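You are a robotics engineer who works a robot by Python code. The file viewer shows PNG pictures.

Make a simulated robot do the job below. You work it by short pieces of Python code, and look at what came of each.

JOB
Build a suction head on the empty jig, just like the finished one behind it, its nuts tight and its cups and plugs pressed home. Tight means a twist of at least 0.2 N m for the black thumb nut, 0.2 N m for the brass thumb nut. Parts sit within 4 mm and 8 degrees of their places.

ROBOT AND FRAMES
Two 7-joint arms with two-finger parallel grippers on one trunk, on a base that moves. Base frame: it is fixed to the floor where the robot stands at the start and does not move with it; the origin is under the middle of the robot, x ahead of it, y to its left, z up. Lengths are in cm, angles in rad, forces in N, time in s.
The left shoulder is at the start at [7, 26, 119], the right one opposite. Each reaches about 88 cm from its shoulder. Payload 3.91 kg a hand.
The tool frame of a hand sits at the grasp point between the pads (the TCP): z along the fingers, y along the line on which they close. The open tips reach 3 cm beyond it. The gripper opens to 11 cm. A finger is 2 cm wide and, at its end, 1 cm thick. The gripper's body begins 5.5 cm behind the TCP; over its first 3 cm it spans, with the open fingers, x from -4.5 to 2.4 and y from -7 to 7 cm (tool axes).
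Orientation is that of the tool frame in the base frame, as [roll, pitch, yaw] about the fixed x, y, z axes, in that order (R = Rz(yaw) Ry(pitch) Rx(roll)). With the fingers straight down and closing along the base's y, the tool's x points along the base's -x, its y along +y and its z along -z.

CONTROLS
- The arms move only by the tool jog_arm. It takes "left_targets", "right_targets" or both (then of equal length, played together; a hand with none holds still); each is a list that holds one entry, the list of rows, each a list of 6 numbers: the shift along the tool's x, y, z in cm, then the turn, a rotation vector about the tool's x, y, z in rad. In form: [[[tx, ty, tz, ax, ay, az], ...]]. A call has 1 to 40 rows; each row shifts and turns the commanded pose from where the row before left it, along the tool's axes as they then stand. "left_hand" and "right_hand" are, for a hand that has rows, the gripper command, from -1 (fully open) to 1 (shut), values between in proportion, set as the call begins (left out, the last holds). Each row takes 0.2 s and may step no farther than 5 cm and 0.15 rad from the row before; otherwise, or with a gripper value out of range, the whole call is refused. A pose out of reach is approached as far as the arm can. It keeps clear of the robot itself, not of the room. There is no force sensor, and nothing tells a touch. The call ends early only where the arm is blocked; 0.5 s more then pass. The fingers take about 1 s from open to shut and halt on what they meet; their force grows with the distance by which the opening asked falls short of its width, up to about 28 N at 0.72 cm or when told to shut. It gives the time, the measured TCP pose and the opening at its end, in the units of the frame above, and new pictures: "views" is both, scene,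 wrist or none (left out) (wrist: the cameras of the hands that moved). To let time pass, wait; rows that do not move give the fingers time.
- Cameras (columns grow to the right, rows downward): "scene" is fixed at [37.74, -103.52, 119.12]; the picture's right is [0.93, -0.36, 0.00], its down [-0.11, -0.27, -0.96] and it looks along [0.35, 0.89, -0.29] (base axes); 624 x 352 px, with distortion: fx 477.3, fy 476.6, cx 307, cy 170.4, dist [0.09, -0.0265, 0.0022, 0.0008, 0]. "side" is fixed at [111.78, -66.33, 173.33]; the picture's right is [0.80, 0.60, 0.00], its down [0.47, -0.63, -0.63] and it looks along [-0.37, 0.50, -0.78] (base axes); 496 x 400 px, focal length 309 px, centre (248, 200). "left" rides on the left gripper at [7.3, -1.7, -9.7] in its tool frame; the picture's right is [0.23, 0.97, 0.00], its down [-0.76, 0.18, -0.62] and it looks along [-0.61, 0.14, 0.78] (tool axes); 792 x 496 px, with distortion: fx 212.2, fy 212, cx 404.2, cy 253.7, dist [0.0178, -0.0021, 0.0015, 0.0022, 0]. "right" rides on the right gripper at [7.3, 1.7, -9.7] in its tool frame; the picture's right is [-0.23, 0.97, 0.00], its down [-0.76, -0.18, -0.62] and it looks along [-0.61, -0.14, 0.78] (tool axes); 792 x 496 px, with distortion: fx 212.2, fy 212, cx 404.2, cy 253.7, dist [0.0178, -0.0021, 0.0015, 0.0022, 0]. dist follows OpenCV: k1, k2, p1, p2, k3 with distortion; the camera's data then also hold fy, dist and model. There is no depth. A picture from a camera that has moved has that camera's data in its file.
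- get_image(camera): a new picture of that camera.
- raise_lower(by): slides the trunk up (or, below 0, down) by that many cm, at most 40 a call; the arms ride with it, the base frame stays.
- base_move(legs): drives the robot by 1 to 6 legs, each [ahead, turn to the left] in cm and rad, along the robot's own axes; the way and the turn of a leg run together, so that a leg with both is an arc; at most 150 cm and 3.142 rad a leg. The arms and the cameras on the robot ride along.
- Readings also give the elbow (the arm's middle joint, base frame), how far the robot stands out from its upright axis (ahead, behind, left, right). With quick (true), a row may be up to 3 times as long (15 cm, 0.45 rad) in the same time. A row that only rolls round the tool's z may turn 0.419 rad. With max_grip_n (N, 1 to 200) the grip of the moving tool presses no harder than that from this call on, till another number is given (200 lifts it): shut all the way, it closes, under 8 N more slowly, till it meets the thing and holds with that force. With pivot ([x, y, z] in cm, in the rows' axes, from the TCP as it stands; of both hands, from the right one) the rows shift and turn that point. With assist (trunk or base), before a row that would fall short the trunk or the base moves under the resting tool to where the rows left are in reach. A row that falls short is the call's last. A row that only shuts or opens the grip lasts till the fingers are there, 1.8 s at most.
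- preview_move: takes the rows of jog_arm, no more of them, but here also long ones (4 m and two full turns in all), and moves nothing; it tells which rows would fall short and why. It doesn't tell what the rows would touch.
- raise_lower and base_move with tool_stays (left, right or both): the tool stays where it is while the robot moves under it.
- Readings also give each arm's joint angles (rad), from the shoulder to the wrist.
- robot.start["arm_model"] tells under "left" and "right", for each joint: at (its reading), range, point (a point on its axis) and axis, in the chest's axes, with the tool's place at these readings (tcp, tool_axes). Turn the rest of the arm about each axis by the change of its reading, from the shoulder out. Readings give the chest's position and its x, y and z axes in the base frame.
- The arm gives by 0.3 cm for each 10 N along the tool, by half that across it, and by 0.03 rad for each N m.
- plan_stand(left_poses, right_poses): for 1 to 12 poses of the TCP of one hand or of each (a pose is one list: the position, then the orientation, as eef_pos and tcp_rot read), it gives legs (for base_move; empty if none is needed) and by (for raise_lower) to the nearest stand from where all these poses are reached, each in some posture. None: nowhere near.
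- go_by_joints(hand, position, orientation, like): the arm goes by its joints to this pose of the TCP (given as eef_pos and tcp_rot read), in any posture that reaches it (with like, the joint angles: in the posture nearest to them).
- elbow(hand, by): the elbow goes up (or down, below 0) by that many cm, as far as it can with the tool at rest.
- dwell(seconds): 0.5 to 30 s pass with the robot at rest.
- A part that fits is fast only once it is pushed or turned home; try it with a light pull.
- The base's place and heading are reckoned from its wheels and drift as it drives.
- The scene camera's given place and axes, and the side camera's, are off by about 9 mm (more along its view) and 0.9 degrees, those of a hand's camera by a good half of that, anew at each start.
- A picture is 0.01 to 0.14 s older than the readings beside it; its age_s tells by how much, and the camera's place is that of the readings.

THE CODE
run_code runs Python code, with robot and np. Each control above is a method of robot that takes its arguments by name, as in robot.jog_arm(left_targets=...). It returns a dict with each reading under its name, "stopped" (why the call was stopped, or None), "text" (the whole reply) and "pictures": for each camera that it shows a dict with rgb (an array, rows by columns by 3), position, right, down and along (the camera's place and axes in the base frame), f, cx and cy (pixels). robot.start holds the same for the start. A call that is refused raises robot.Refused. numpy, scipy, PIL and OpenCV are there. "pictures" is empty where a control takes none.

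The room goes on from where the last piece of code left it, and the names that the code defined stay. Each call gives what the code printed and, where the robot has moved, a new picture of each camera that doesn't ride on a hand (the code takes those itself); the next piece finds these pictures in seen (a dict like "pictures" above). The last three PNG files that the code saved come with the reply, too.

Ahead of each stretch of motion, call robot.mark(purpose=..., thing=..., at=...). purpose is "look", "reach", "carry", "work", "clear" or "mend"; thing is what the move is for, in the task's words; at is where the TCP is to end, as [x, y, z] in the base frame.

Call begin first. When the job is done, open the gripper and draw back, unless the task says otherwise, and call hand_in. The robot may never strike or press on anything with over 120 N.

Request:
begin()

```text
The code runs in /workdir/runs/start0.
time_s: 0.0
left_eef_pos: [58.01, 25.15, 113.88]
left_tcp_rot: [3.14, 0.0, 3.138]
left_finger_gap: 10.98
left_joint angles: [2.217, 0.38, -2.084, 1.382, -1.461, 0.627, 2.452]
left_elbow: [37.11, 37.52, 139.59]
right_eef_pos: [53.1, -27.9, 112.15]
right_tcp_rot: [-3.141, 0.002, -3.141]
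right_finger_gap: 11.01
right_joint angles: [2.227, 0.557, -2.004, 1.681, -1.459, 0.536, 2.602]
right_elbow: [34.49, -43.75, 138.75]
trunk travel left (down, up): [-70.0, 24.0]
robot x, y, heading: [0.03, -0.06, -0.004]
stands out: [63.5, 28.4, 45.8, 51.6]
chest position: [-0.02, 0.09, 118.87]
chest axes: [[1.0, 0.0, -0.0002], [0.0, 1.0, 0.0], [0.0002, 0.0, 1.0]]
at 0 s; pictures: scene, side
```

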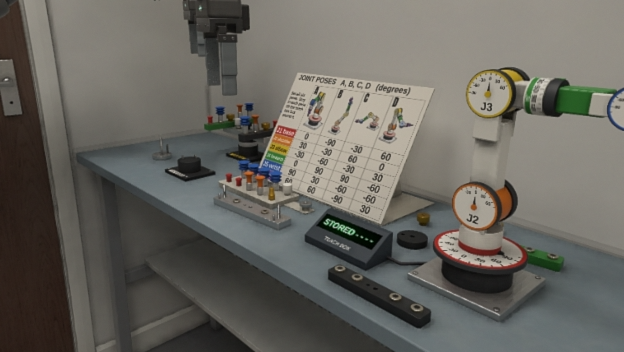

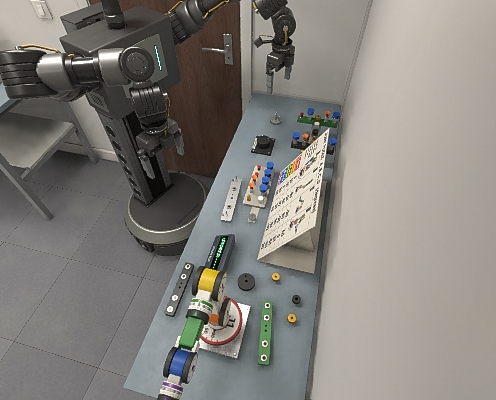

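```python
import numpy as np, cv2
from PIL import Image
print(robot.start.keys())
print(robot.start['text'])
print(robot.start['arm_model'])
P={}
for c in ['scene','side','left','right']:
    r=robot.get_image(camera=c)
    P[c]=r['pictures'][c]
    print(c,{k:v for k,v in P[c].items() if k!='rgb'})
def save(name,img,box=None,s=1):
    if isinstance(img,dict): img=img['rgb']
    if box: img=img[box[1]:box[3],box[0]:box[2]]
    if s!=1: img=cv2.resize(img,None,fx=s,fy=s,interpolation=cv2.INTER_CUBIC)
    Image.fromarray(img).save(name)
save('l.png',P['left'],s=2)
save('r.png',P['right'],s=2)
save('s.png',P['scene'],(130,80,350,250),s=6)
```

```text
dict_keys(['stopped', 'text', 'time_s', 'left_eef_pos', 'left_tcp_rot', 'left_finger_gap', 'left_joint angles', 'left_elbow', 'right_eef_pos', 'right_tcp_rot', 'right_finger_gap', 'right_joint angles', 'right_elbow', 'trunk travel left (down, up)', 'robot x, y, heading', 'stands out', 'chest position', 'chest axes', 'pictures', 'arm_model'])
time_s: 0.0
left_eef_pos: [58.01, 25.15, 113.88]
left_tcp_rot: [3.14, 0.0, 3.138]
left_finger_gap: 10.98
left_joint angles: [2.217, 0.38, -2.084, 1.382, -1.461, 0.627, 2.452]
left_elbow: [37.11, 37.52, 139.59]
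right_eef_pos: [53.1, -27.9, 112.15]
right_tcp_rot: [-3.141, 0.002, -3.141]
right_finger_gap: 11.01
right_joint angles: [2.227, 0.557, -2.004, 1.681, -1.459, 0.536, 2.602]
right_elbow: [34.49, -43.75, 138.75]
trunk travel left (down, up): [-70.0, 24.0]
robot x, y, heading: [0.03, -0.06, -0.004]
stands out: [63.5, 28.4, 45.8, 51.6]
chest position: [-0.02, 0.09, 118.87]
chest axes: [[1.0, 0.0, -0.0002], [0.0, 1.0, 0.0], [0.0002, 0.0, 1.0]]
{'left': {'at': [2.21604, 0.37978, -2.08357, 1.38265, -1.45997, 0.62588, 2.45236], 'range': [[-1.15192, 2.96706], [-0.40143, 2.56563], [-2.56563, 2.56563], [0.03491, 2.51327], [-1.46608, 1.46608], [-2.00713, 2.00713], [-3.00197, 3.00197]], 'point': [[6.98, 18.78, 0.01], [6.98, 26.02, 0.01], [15.4, 30.23, 6.35], [36.77, 37.53, 20.54], [54.53, 22.29, 20.27], [58.04, 25.18, 13.99], [58.04, 25.18, 8.49]], 'axis': [[0.0, -1.0, 0.0], [-0.6016, 0.0, 0.7988], [-0.7419, -0.3707, -0.5587], [0.379, 0.4556, -0.8055], [-0.6254, -0.5155, -0.5858], [-0.636, 0.7717, 0.0], [0.0, 0.0, 1.0]], 'slides': [False, False, False, False, False, False, False], 'tcp': [58.04, 25.18, -5.01], 'tool_axes': [[-1.0, 0.0, 0.0], [0.0, 1.0, 0.0], [0.0, 0.0, -1.0]]}, 'right': {'at': [2.22756, 0.55728, -2.00329, 1.68058, -1.45997, 0.53634, 2.60281], 'range': [[-1.15192, 2.96706], [-0.40143, 2.56563], [-2.56563, 2.56563], [0.03491, 2.51327], [-1.46608, 1.46608], [-2.00713, 2.00713], [-3.00197, 3.00197]], 'point': [[6.98, -18.78, 0.01], [6.98, -26.01, 0.01], [14.61, -32.02, 5.89], [34.38, -43.63, 19.5], [49.63, -25.88, 18.88], [53.03, -27.92, 12.21], [53.03, -27.92, 6.71]], 'axis': [[0.0, -1.0, 0.0], [0.6108, 0.0, -0.7918], [0.672, -0.5288, 0.5184], [-0.379, 0.3558, 0.8543], [0.7377, -0.4412, 0.511], [0.5134, 0.8582, -0.0002], [-0.0001, -0.0001, -1.0]], 'slides': [False, False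, False, False, False, False, False], 'tcp': [53.03, -27.92, -6.79], 'tool_axes': [[-1.0, 0.0003, 0.0001], [0.0003, 1.0, -0.0001], [-0.0001, -0.0001, -1.0]]}}
scene {'position': array([  37.74, -103.52,  119.12]), 'right': array([ 0.932 , -0.3625,  0.    ]), 'down': array([-0.1068, -0.2747, -0.9556]), 'along': array([ 0.3464,  0.8906, -0.2947]), 'f': 477.3, 'cx': 307.0, 'cy': 170.4, 'fy': 476.6, 'dist': array([ 0.09  , -0.0265,  0.0022,  0.0008,  0.    ]), 'model': 'radial', 'age_s': 0.113}
side {'position': array([111.78, -66.33, 173.33]), 'right': array([0.8025, 0.5966, 0.    ]), 'down': array([ 0.4651, -0.6256, -0.6263]), 'along': array([-0.3737,  0.5026, -0.7796]), 'f': 308.6, 'cx': 248.0, 'cy': 200.0, 'age_s': 0.104}
left {'position': array([ 50.88,  23.51, 123.74]), 'right': array([-2.277e-01,  9.737e-01,  2.000e-04]), 'down': array([0.7623, 0.1782, 0.6221]), 'along': array([ 0.6057,  0.1418, -0.7829]), 'f': 212.2, 'cx': 404.2, 'cy': 253.7, 'fy': 212.0, 'dist': array([ 0.0178, -0.0021,  0.0015,  0.0022,  0.    ]), 'model': 'radial', 'age_s': 0.032}
right {'position': array([ 45.89, -26.2 , 121.94]), 'right': array([ 2.266e-01,  9.740e-01, -7.000e-04]), 'down': array([ 0.7625, -0.177 ,  0.6223]), 'along': array([ 0.6061, -0.1416, -0.7828]), 'f': 212.2, 'cx': 404.2, 'cy': 253.7, 'fy': 212.0, 'dist': array([ 0.0178, -0.0021,  0.0015,  0.0022,  0.    ]), 'model': 'radial', 'age_s': 0.015}
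at 0 s; pictures: l.png, r.png, s.png
```

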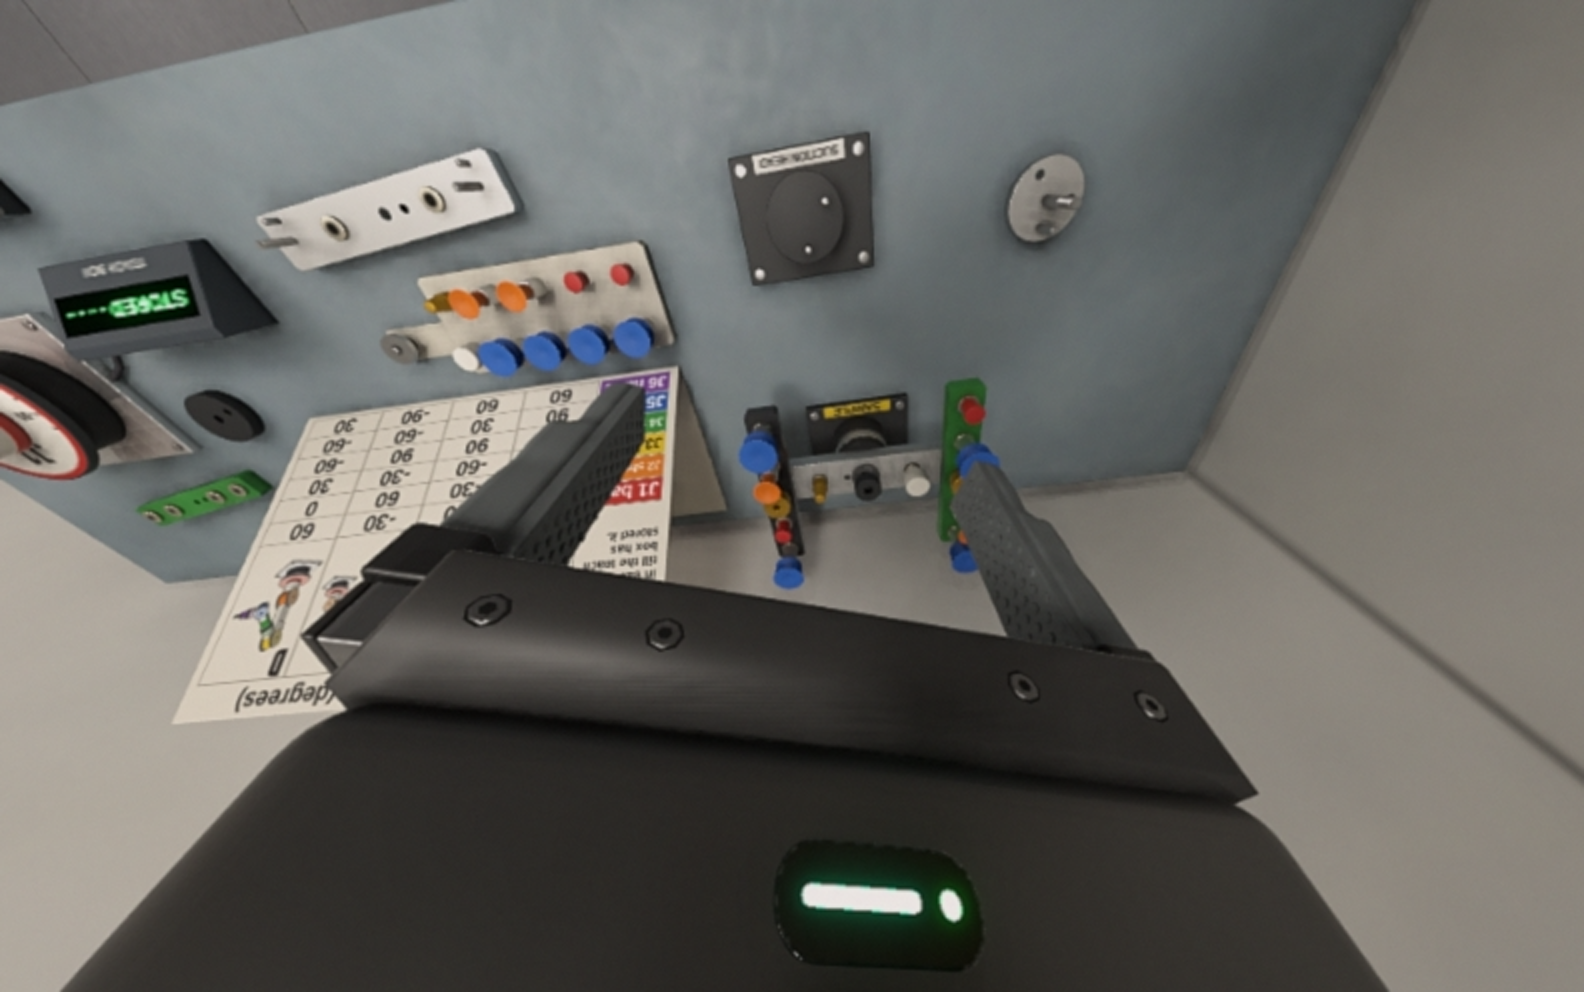

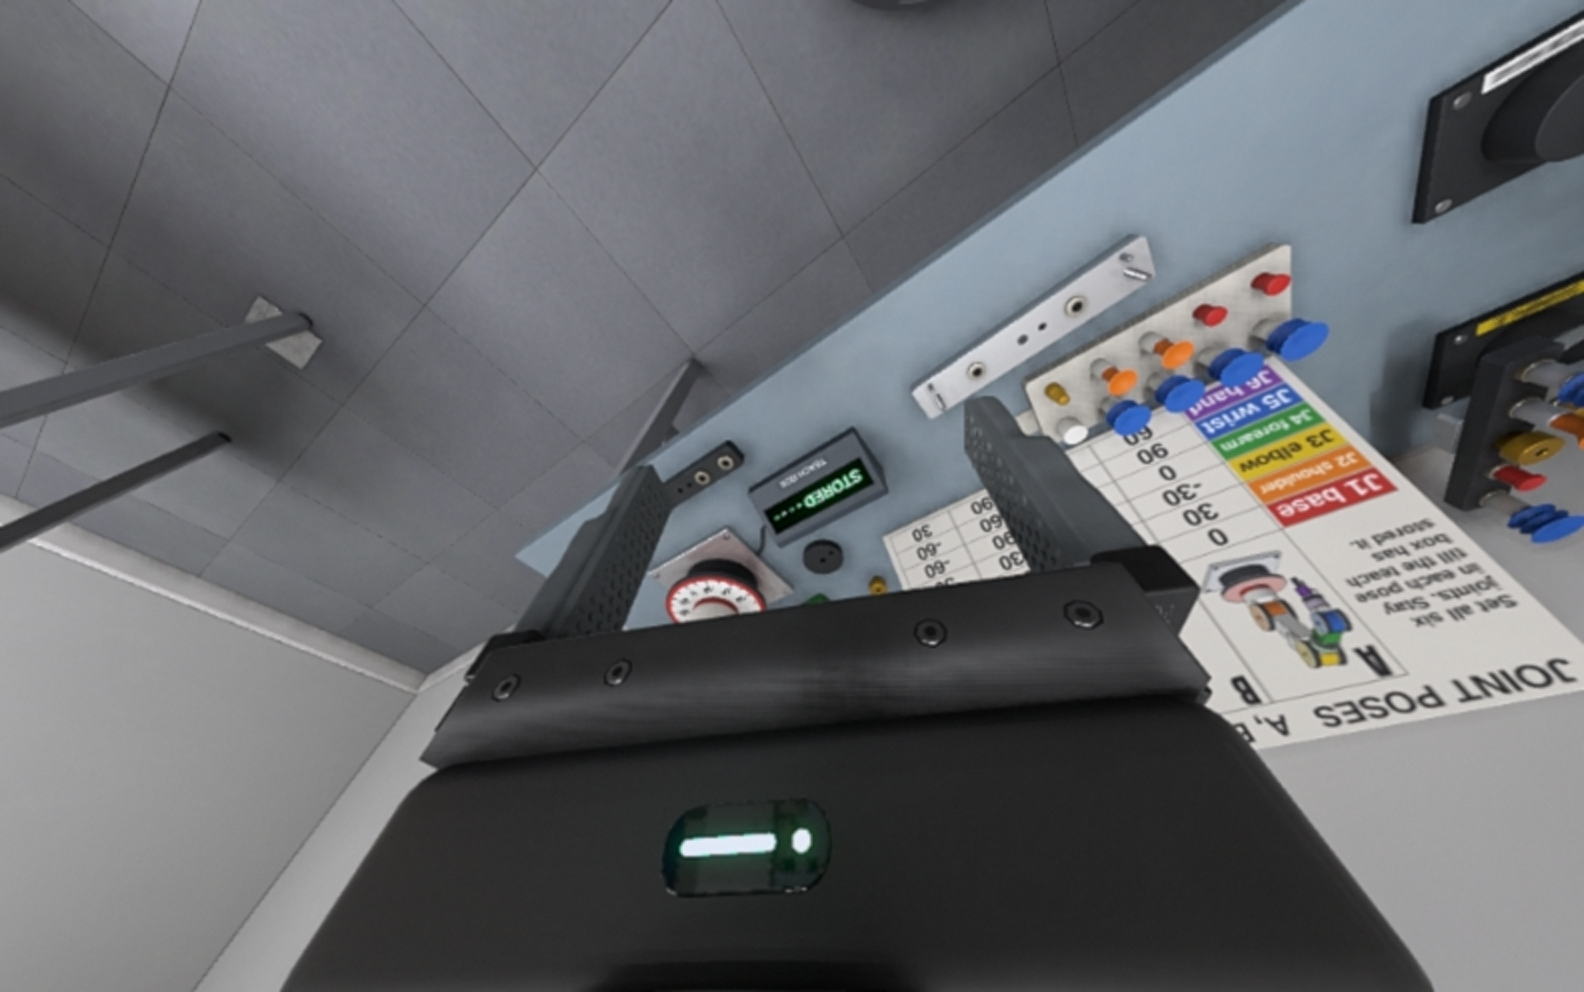

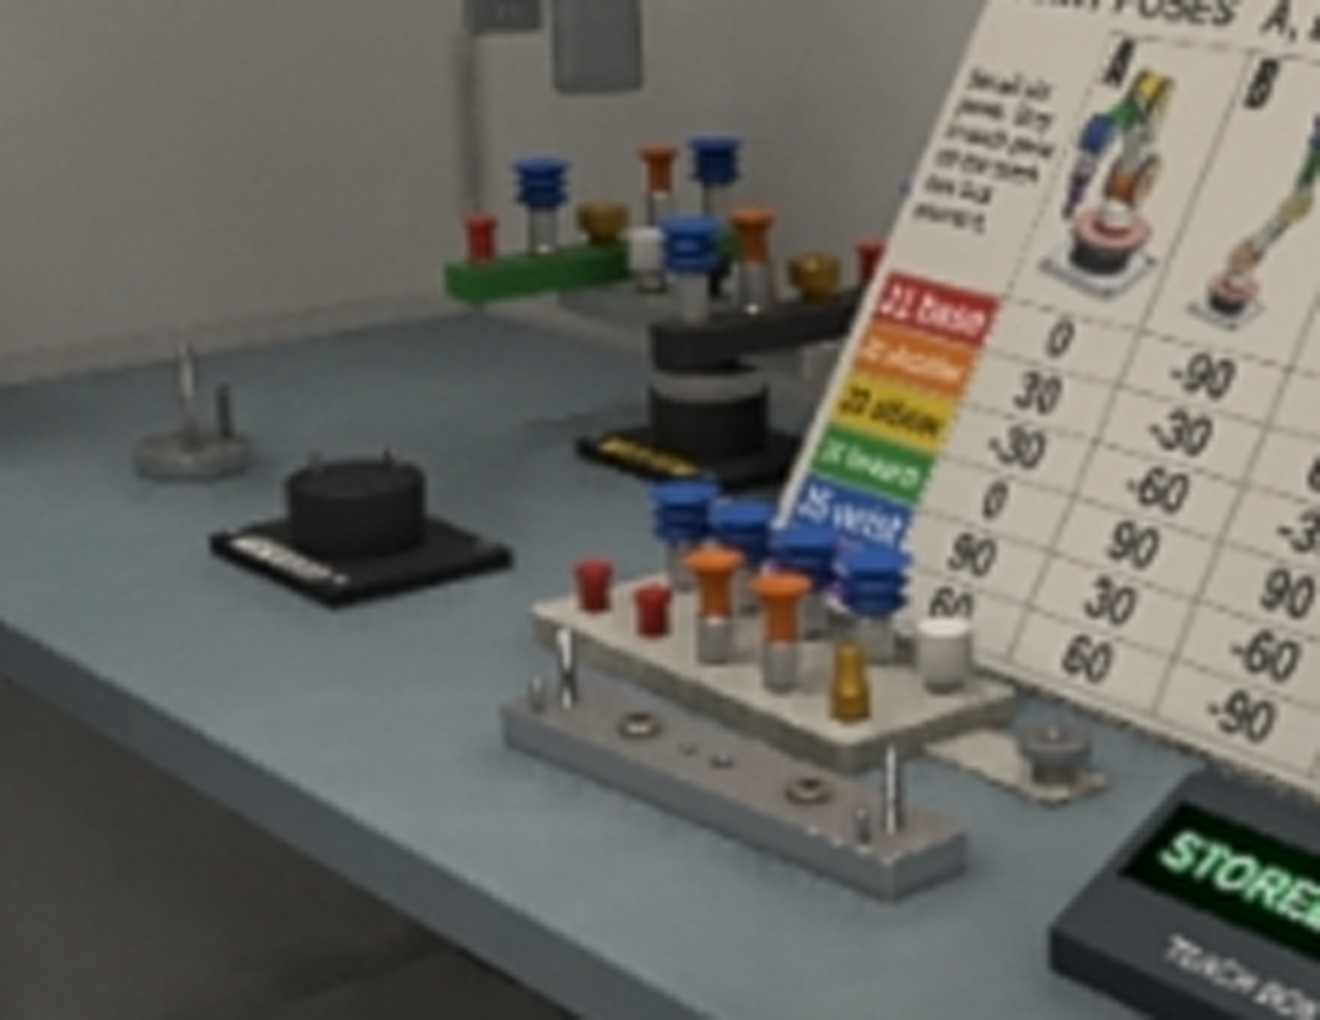

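```python
save('l.png',P['left'],(350,170,520,310),s=8)
save('r.png',P['side'],(200,90,350,240),s=8)
save('s.png',P['side'],(150,220,330,390),s=7)
```

```text
at 0 s; pictures: l.png, r.png, s.png
```

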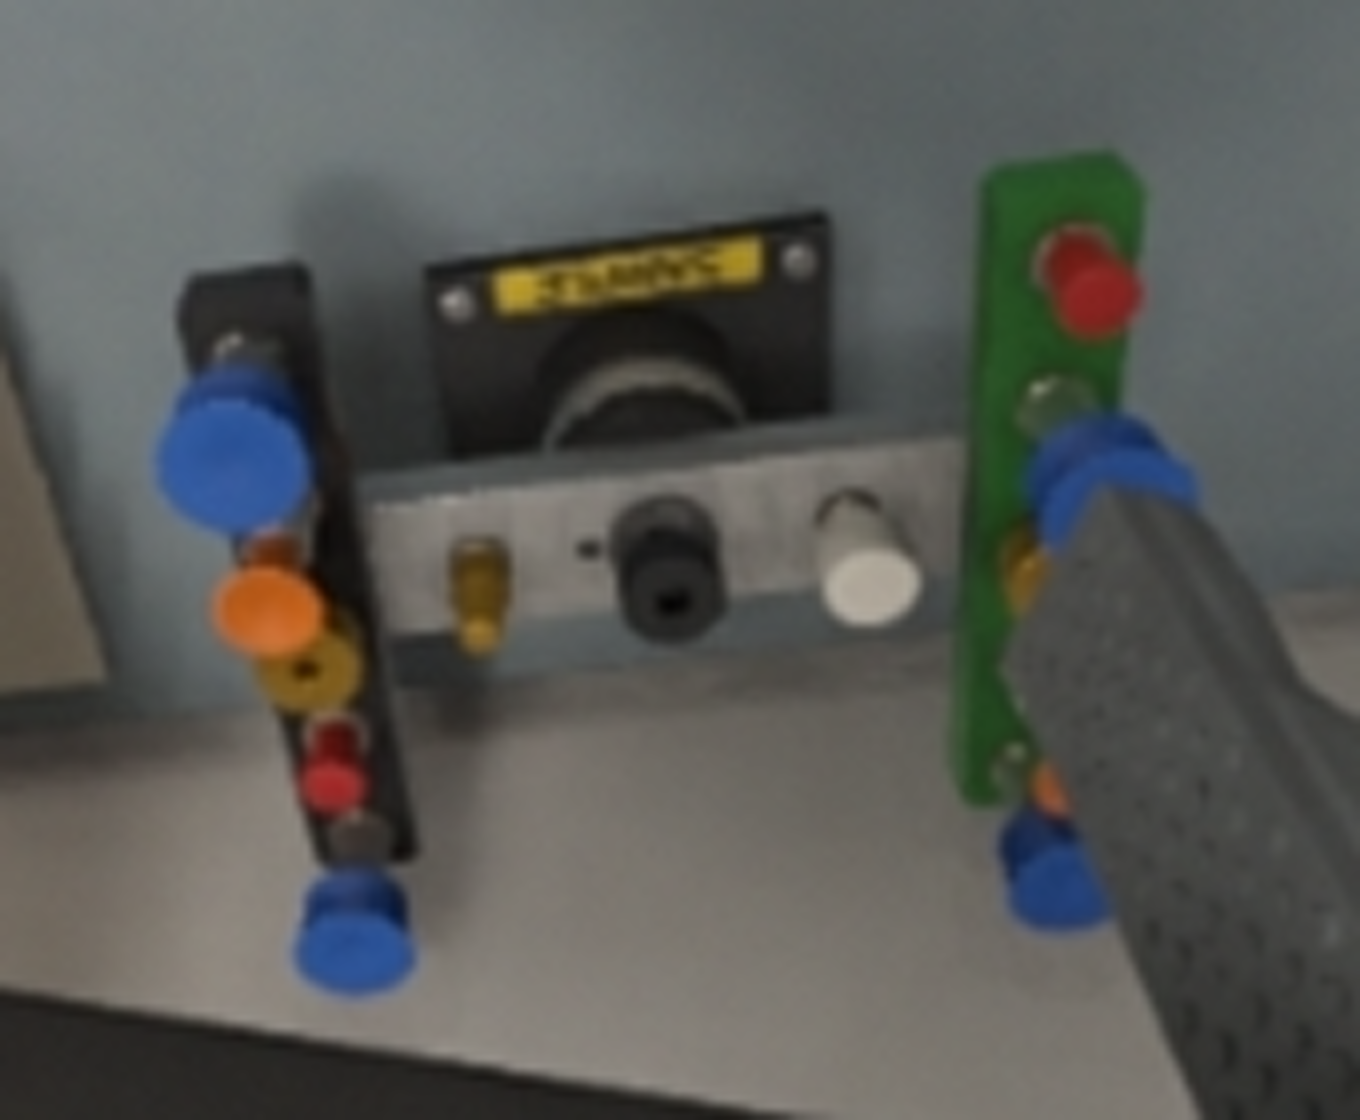

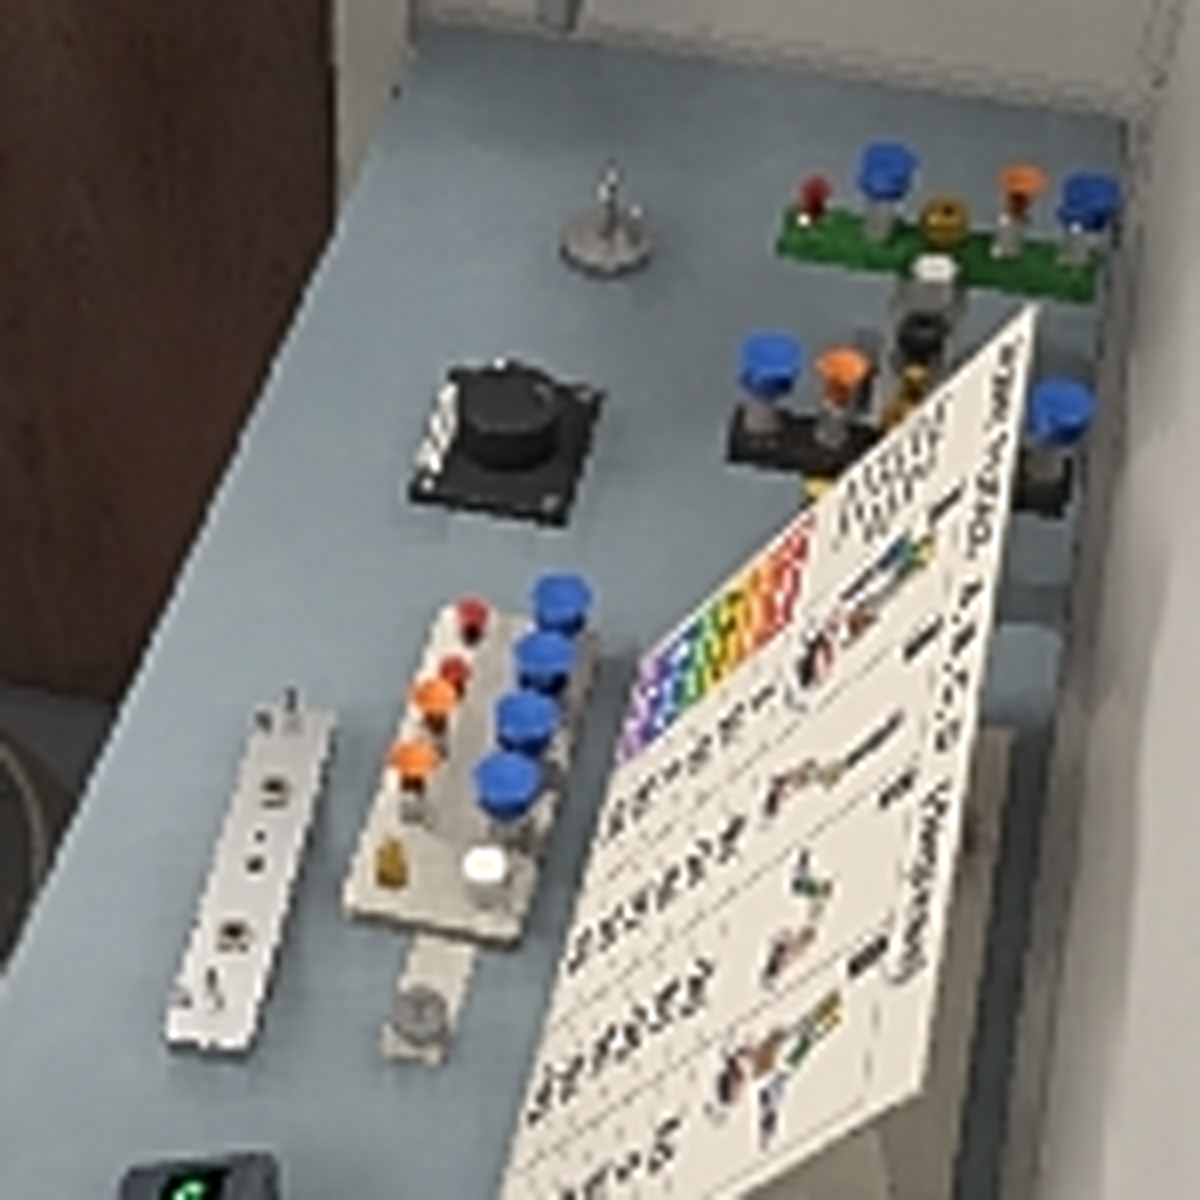

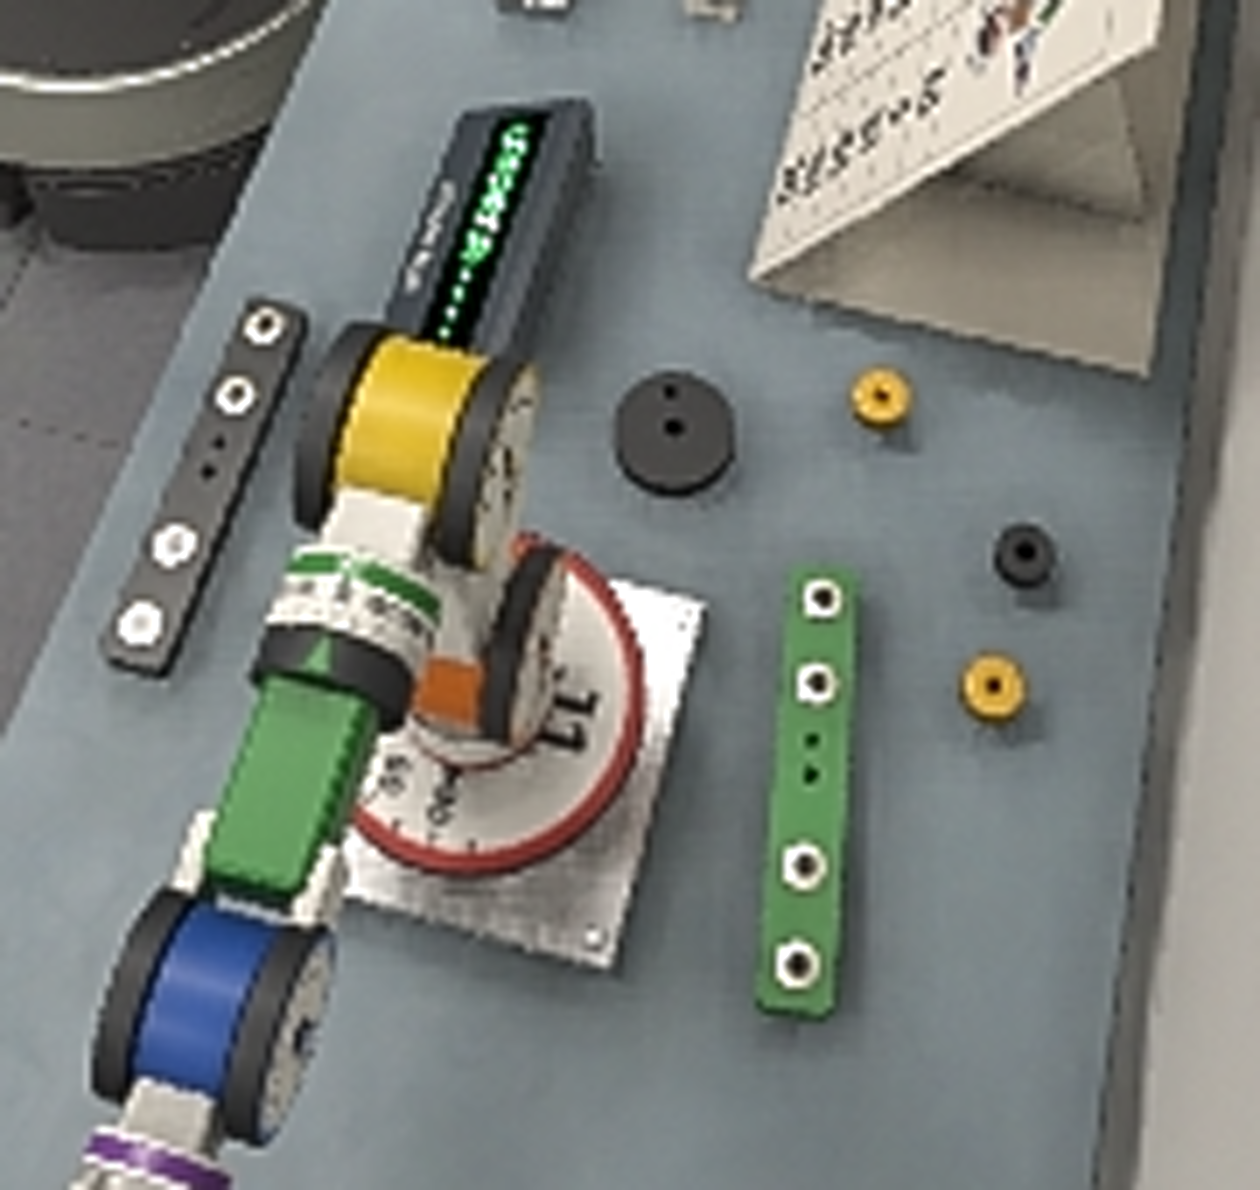

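```python
from scipy.spatial.transform import Rotation as Rot
from scipy.optimize import least_squares
np.set_printoptions(precision=3,suppress=True,linewidth=150)
def Kd(c):
    K=np.array([[c['f'],0,c['cx']],[0,c.get('fy',c['f']),c['cy']],[0,0,1.]])
    return K,np.array(c.get('dist',np.zeros(5)),float)
def Rc(c):
    M=np.array([c['right'],c['down'],c['along']],float).T
    U,_,Vt=np.linalg.svd(M); return U@Vt
def ray(c,uv):
    K,d=Kd(c)
    n=cv2.undistortPointsIter(np.array(uv,float).reshape(-1,1,2),K,d,None,None,(cv2.TERM_CRITERIA_COUNT|cv2.TERM_CRITERIA_EPS,50,1e-9)).reshape(-1,2)
    v=np.c_[n,np.ones(len(n))]@Rc(c).T
    v/=np.linalg.norm(v,axis=1)[:,None]
    return v if np.ndim(uv)>1 else v[0]
def proj(c,X):
    K,d=Kd(c); X=np.array(X,float)
    Y=(X.reshape(-1,3)-c['position'])@Rc(c)
    x=Y[:,0]/Y[:,2]; y=Y[:,1]/Y[:,2]; r2=x*x+y*y
    f=1+d[0]*r2+d[1]*r2*r2+d[4]*r2**3
    xd=x*f+2*d[2]*x*y+d[3]*(r2+2*x*x); yd=y*f+d[2]*(r2+2*y*y)+2*d[3]*x*y
    o=np.c_[K[0,0]*xd+K[0,2],K[1,1]*yd+K[1,2]]
    return o if X.ndim>1 else o[0]
def onz(c,uv,z):
    v=ray(c,uv); p=np.array(c['position'])
    if v.ndim==1: return p+v*(z-p[2])/v[2]
    return p+v*((z-p[2])/v[:,2])[:,None]
def tri(obs):
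    A=np.zeros((3,3));b=np.zeros(3)
    for c,uv in obs:
        v=ray(c,uv);M=np.eye(3)-np.outer(v,v);A+=M;b+=M@c['position']
    X=np.linalg.solve(A,b)
    return X,[np.round(proj(c,X)-uv,1) for c,uv in obs]
def zoom(name,img,box,s=8,step=10,marks=None,gamma=1.0,ret=False):
    if isinstance(img,dict): img=img['rgb']
    x0,y0,x1,y1=box
    x0=max(0,x0);y0=max(0,y0);x1=min(img.shape[1],x1);y1=min(img.shape[0],y1)
    im=cv2.resize(img[y0:y1,x0:x1],None,fx=s,fy=s,interpolation=cv2.INTER_CUBIC)
    if gamma!=1: im=(255*(im/255.)**gamma).astype(np.uint8)
    im=np.ascontiguousarray(im)
    for x in range((x0+step-1)//step*step,x1,step):
        X=int((x-x0+.5)*s); cv2.line(im,(X,0),(X,8),(255,255,0),1); cv2.putText(im,str(x),(X-12,20),0,.38,(255,255,0),1)
    for y in range((y0+step-1)//step*step,y1,step):
        Y=int((y-y0+.5)*s); cv2.line(im,(0,Y),(8,Y),(255,255,0),1); cv2.putText(im,str(y),(10,Y+4),0,.38,(255,255,0),1)
    if marks is not None:
        for m in marks:
            cv2.circle(im,(int(round((m[0]-x0+.5)*s)),int(round((m[1]-y0+.5)*s))),1,(255,0,255),-1)
    if ret: return im
    Image.fromarray(im).save(name)
def Z(px,py,box,s): return np.array([box[0]+(px+.5)/s-.5, box[1]+(py+.5)/s-.5])
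zoom('l.png',P['left'],(350,50,560,160),s=7)
zoom('r.png',P['left'],(110,60,350,200),s=6)
zoom('s.png',P['right'],(440,100,680,240),s=6)
```

```text
at 0 s; pictures: l.png, r.png, s.png
```

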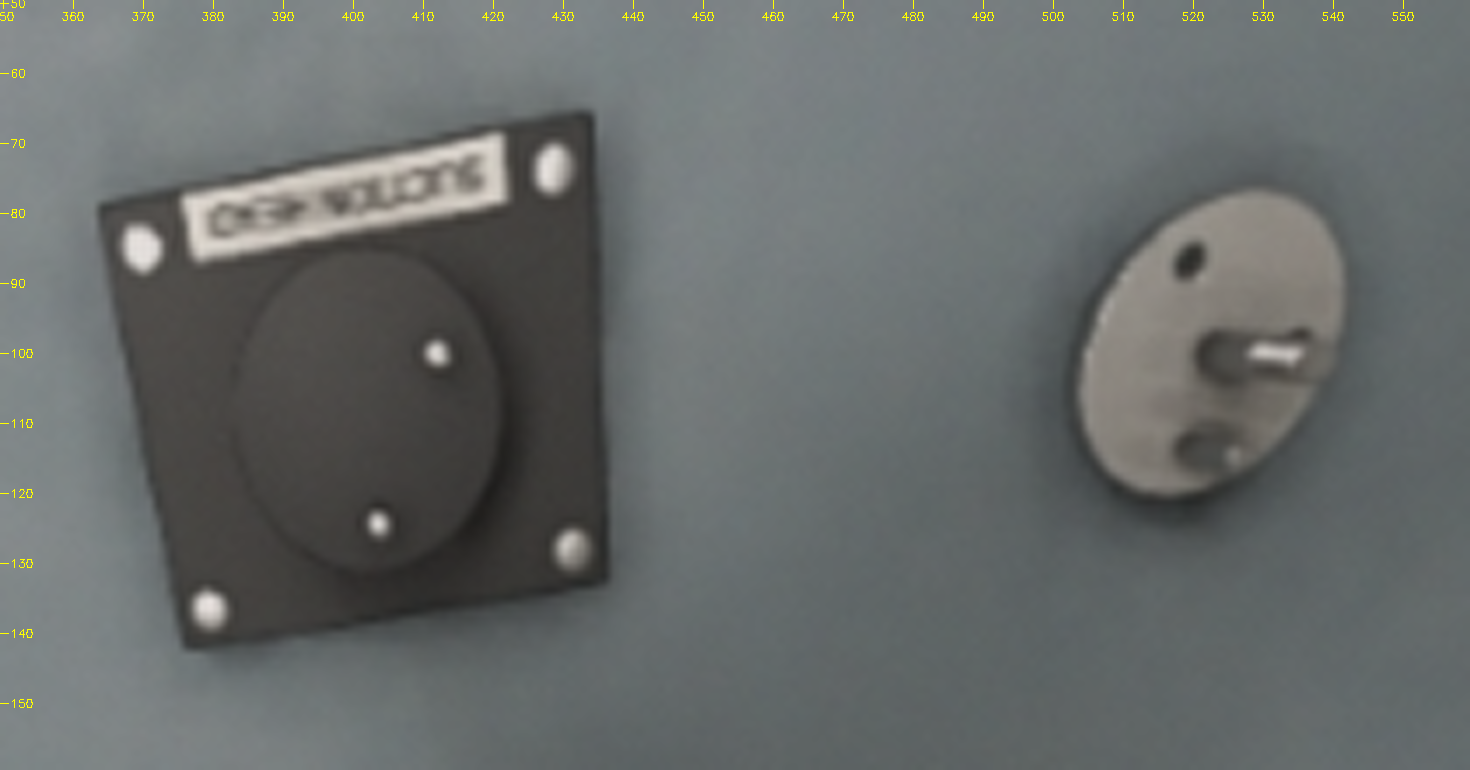

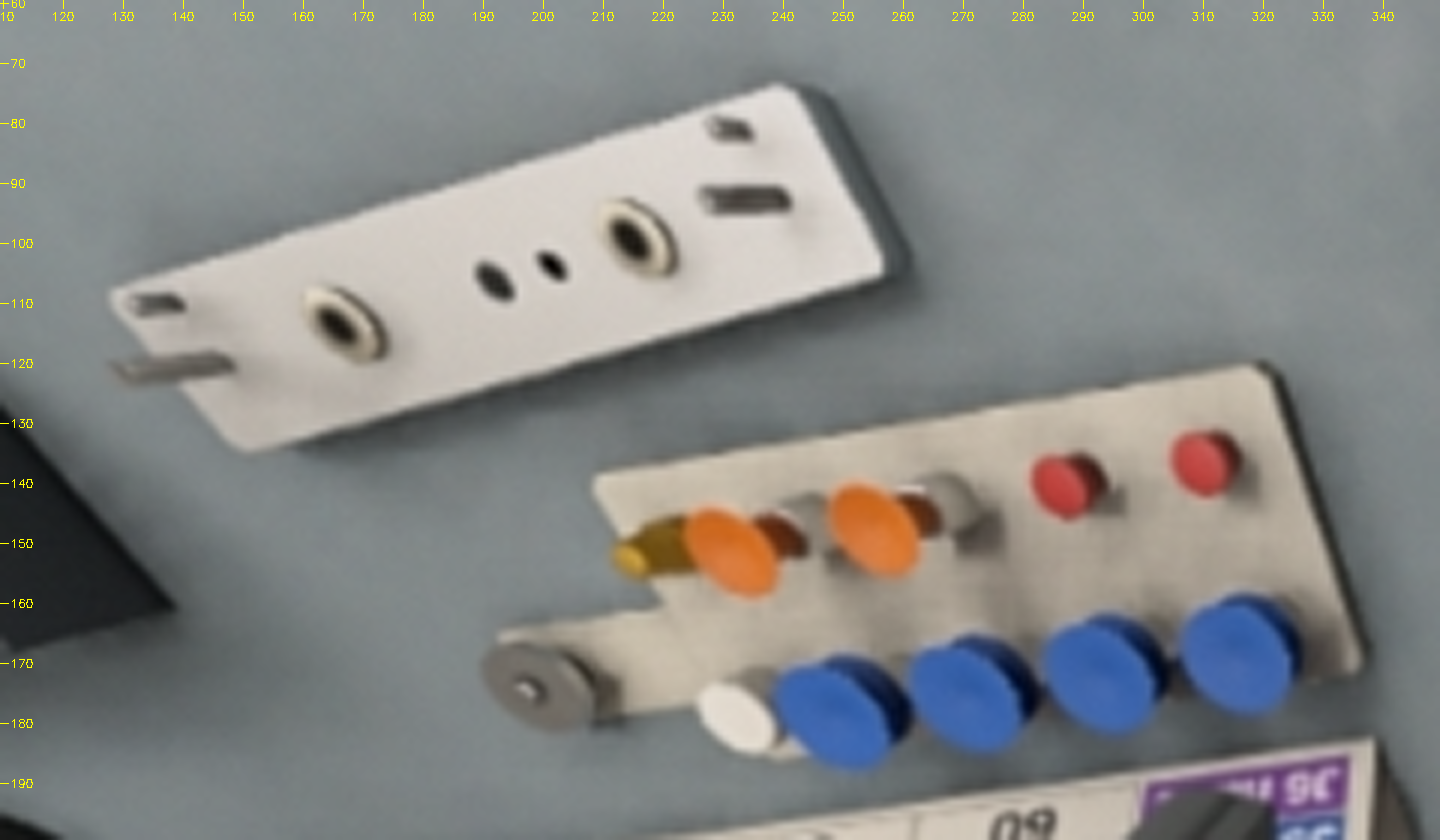

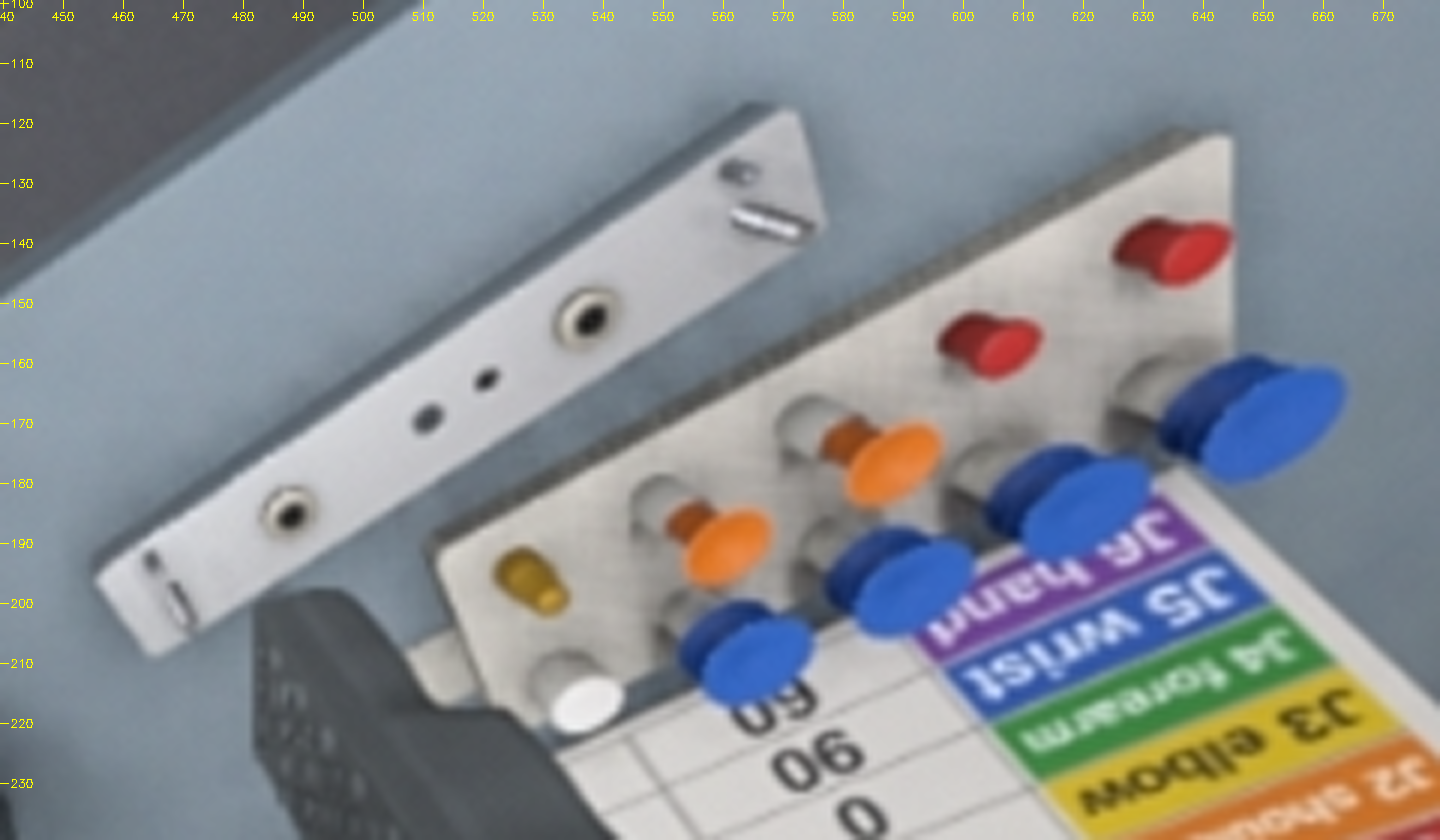

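```python
zoom('l.png',P['scene'],(140,90,330,240),s=8)
zoom('r.png',P['side'],(210,100,345,230),s=10)
zoom('s.png',P['right'],(680,0,792,280),s=5)
```

```text
at 0 s; pictures: l.png, r.png, s.png
```

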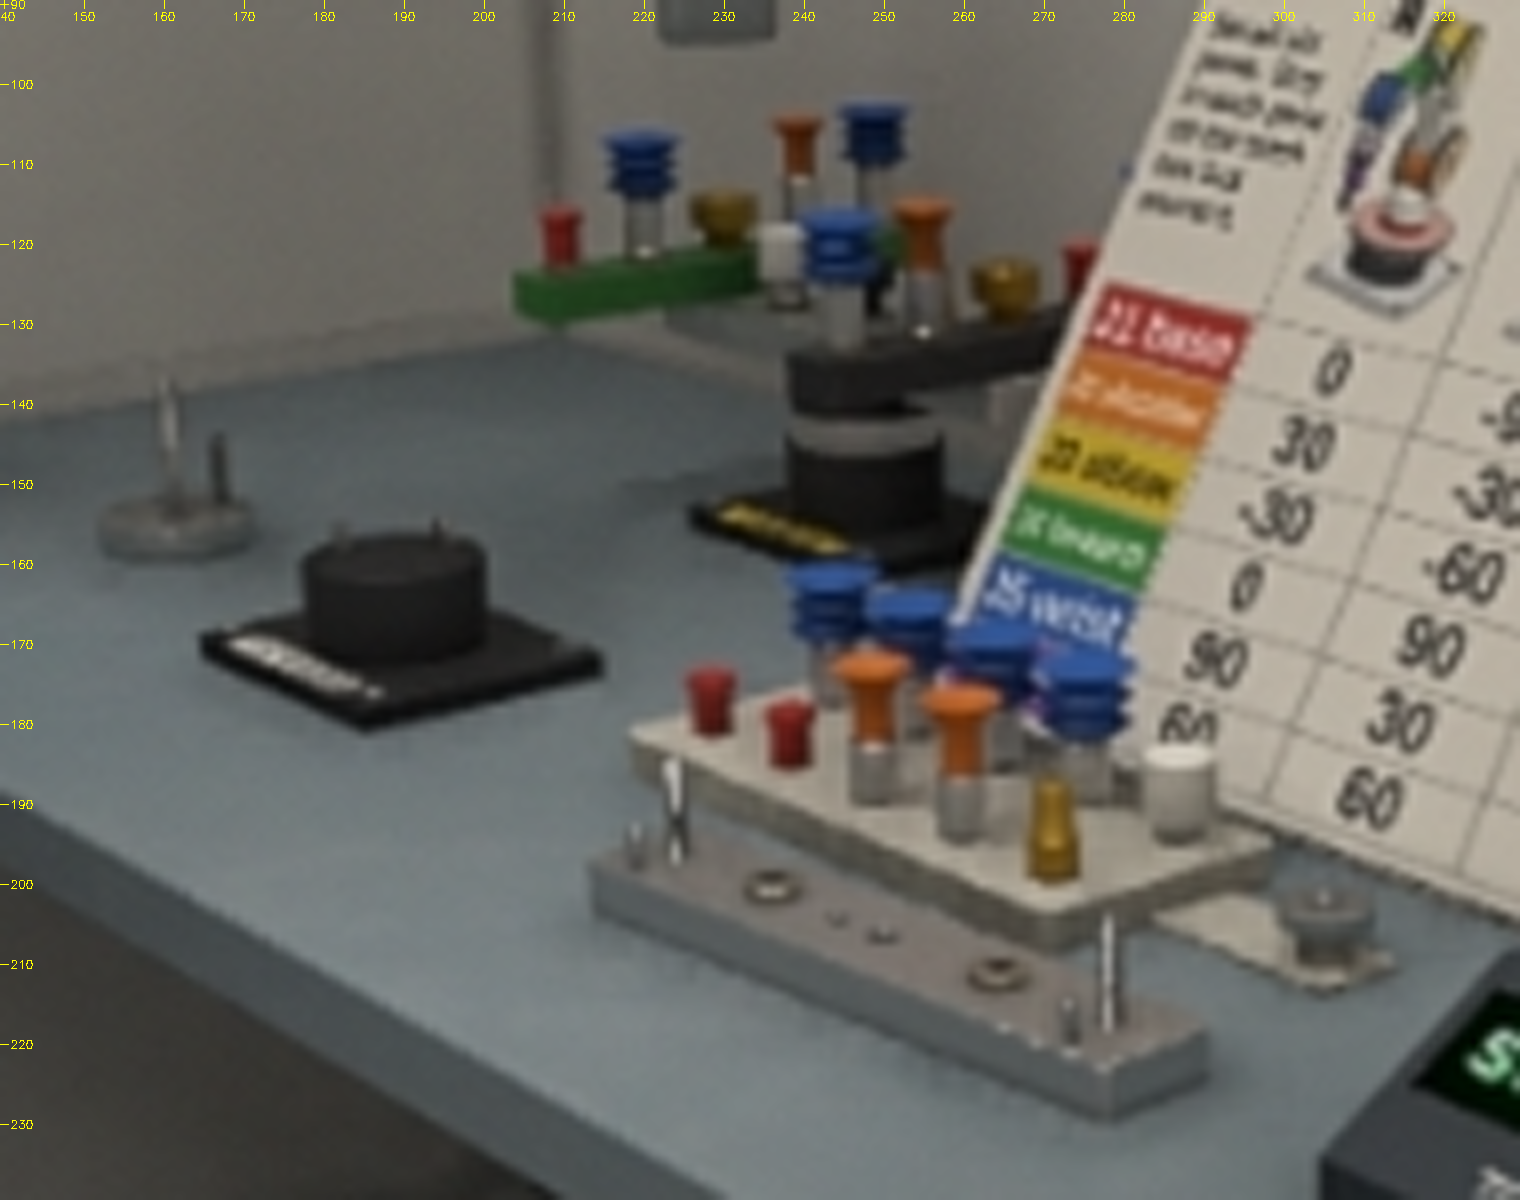

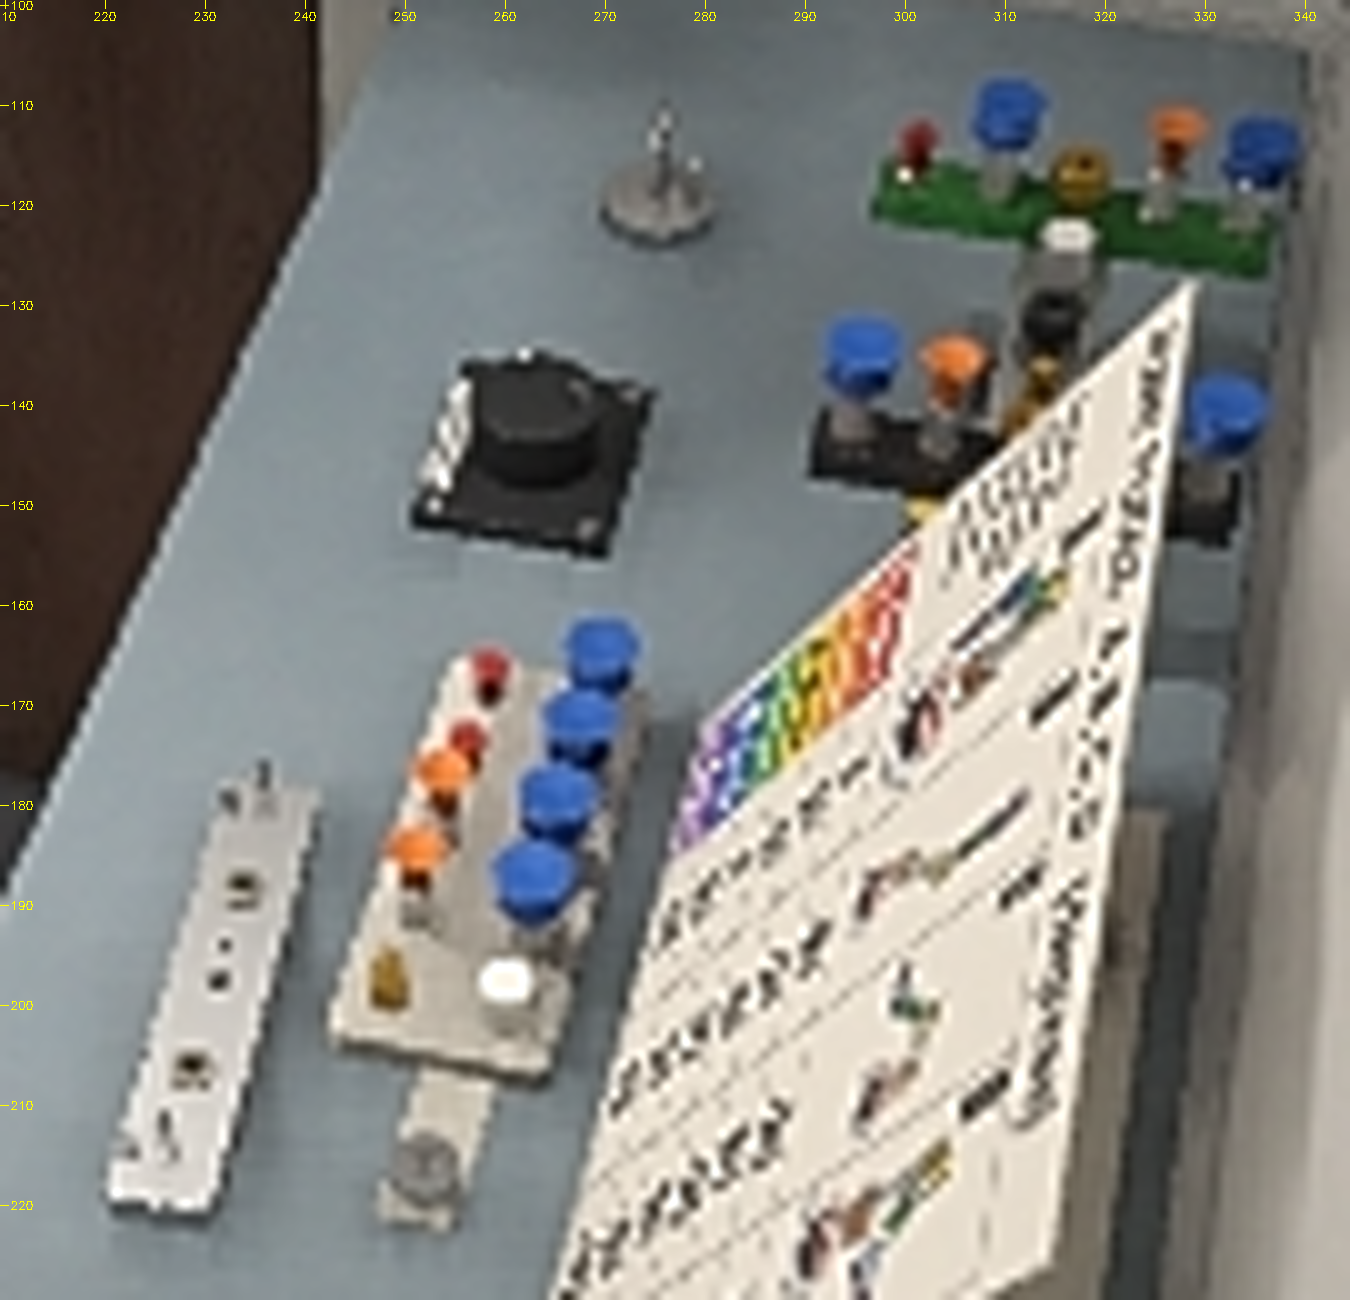

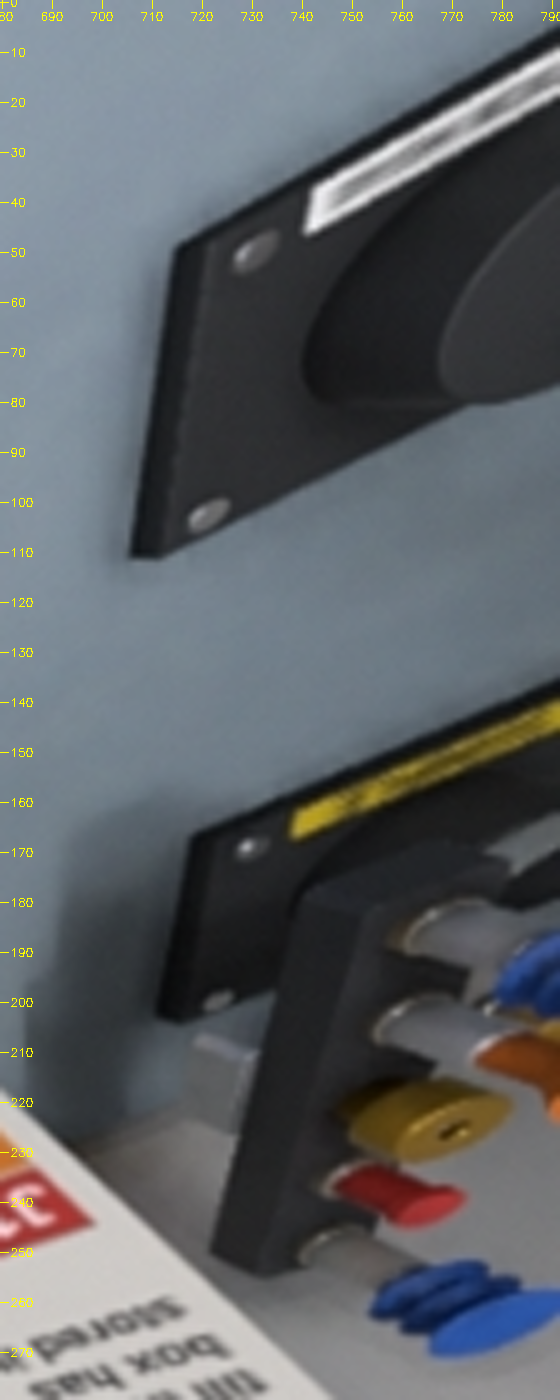

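```python
zoom('l.png',P['scene'],(310,190,580,335),s=6)
zoom('r.png',P['side'],(155,250,315,375),s=9)
zoom('s.png',P['right'],(310,200,470,320),s=9)
```

```text
at 0 s; pictures: l.png, r.png, s.png
```

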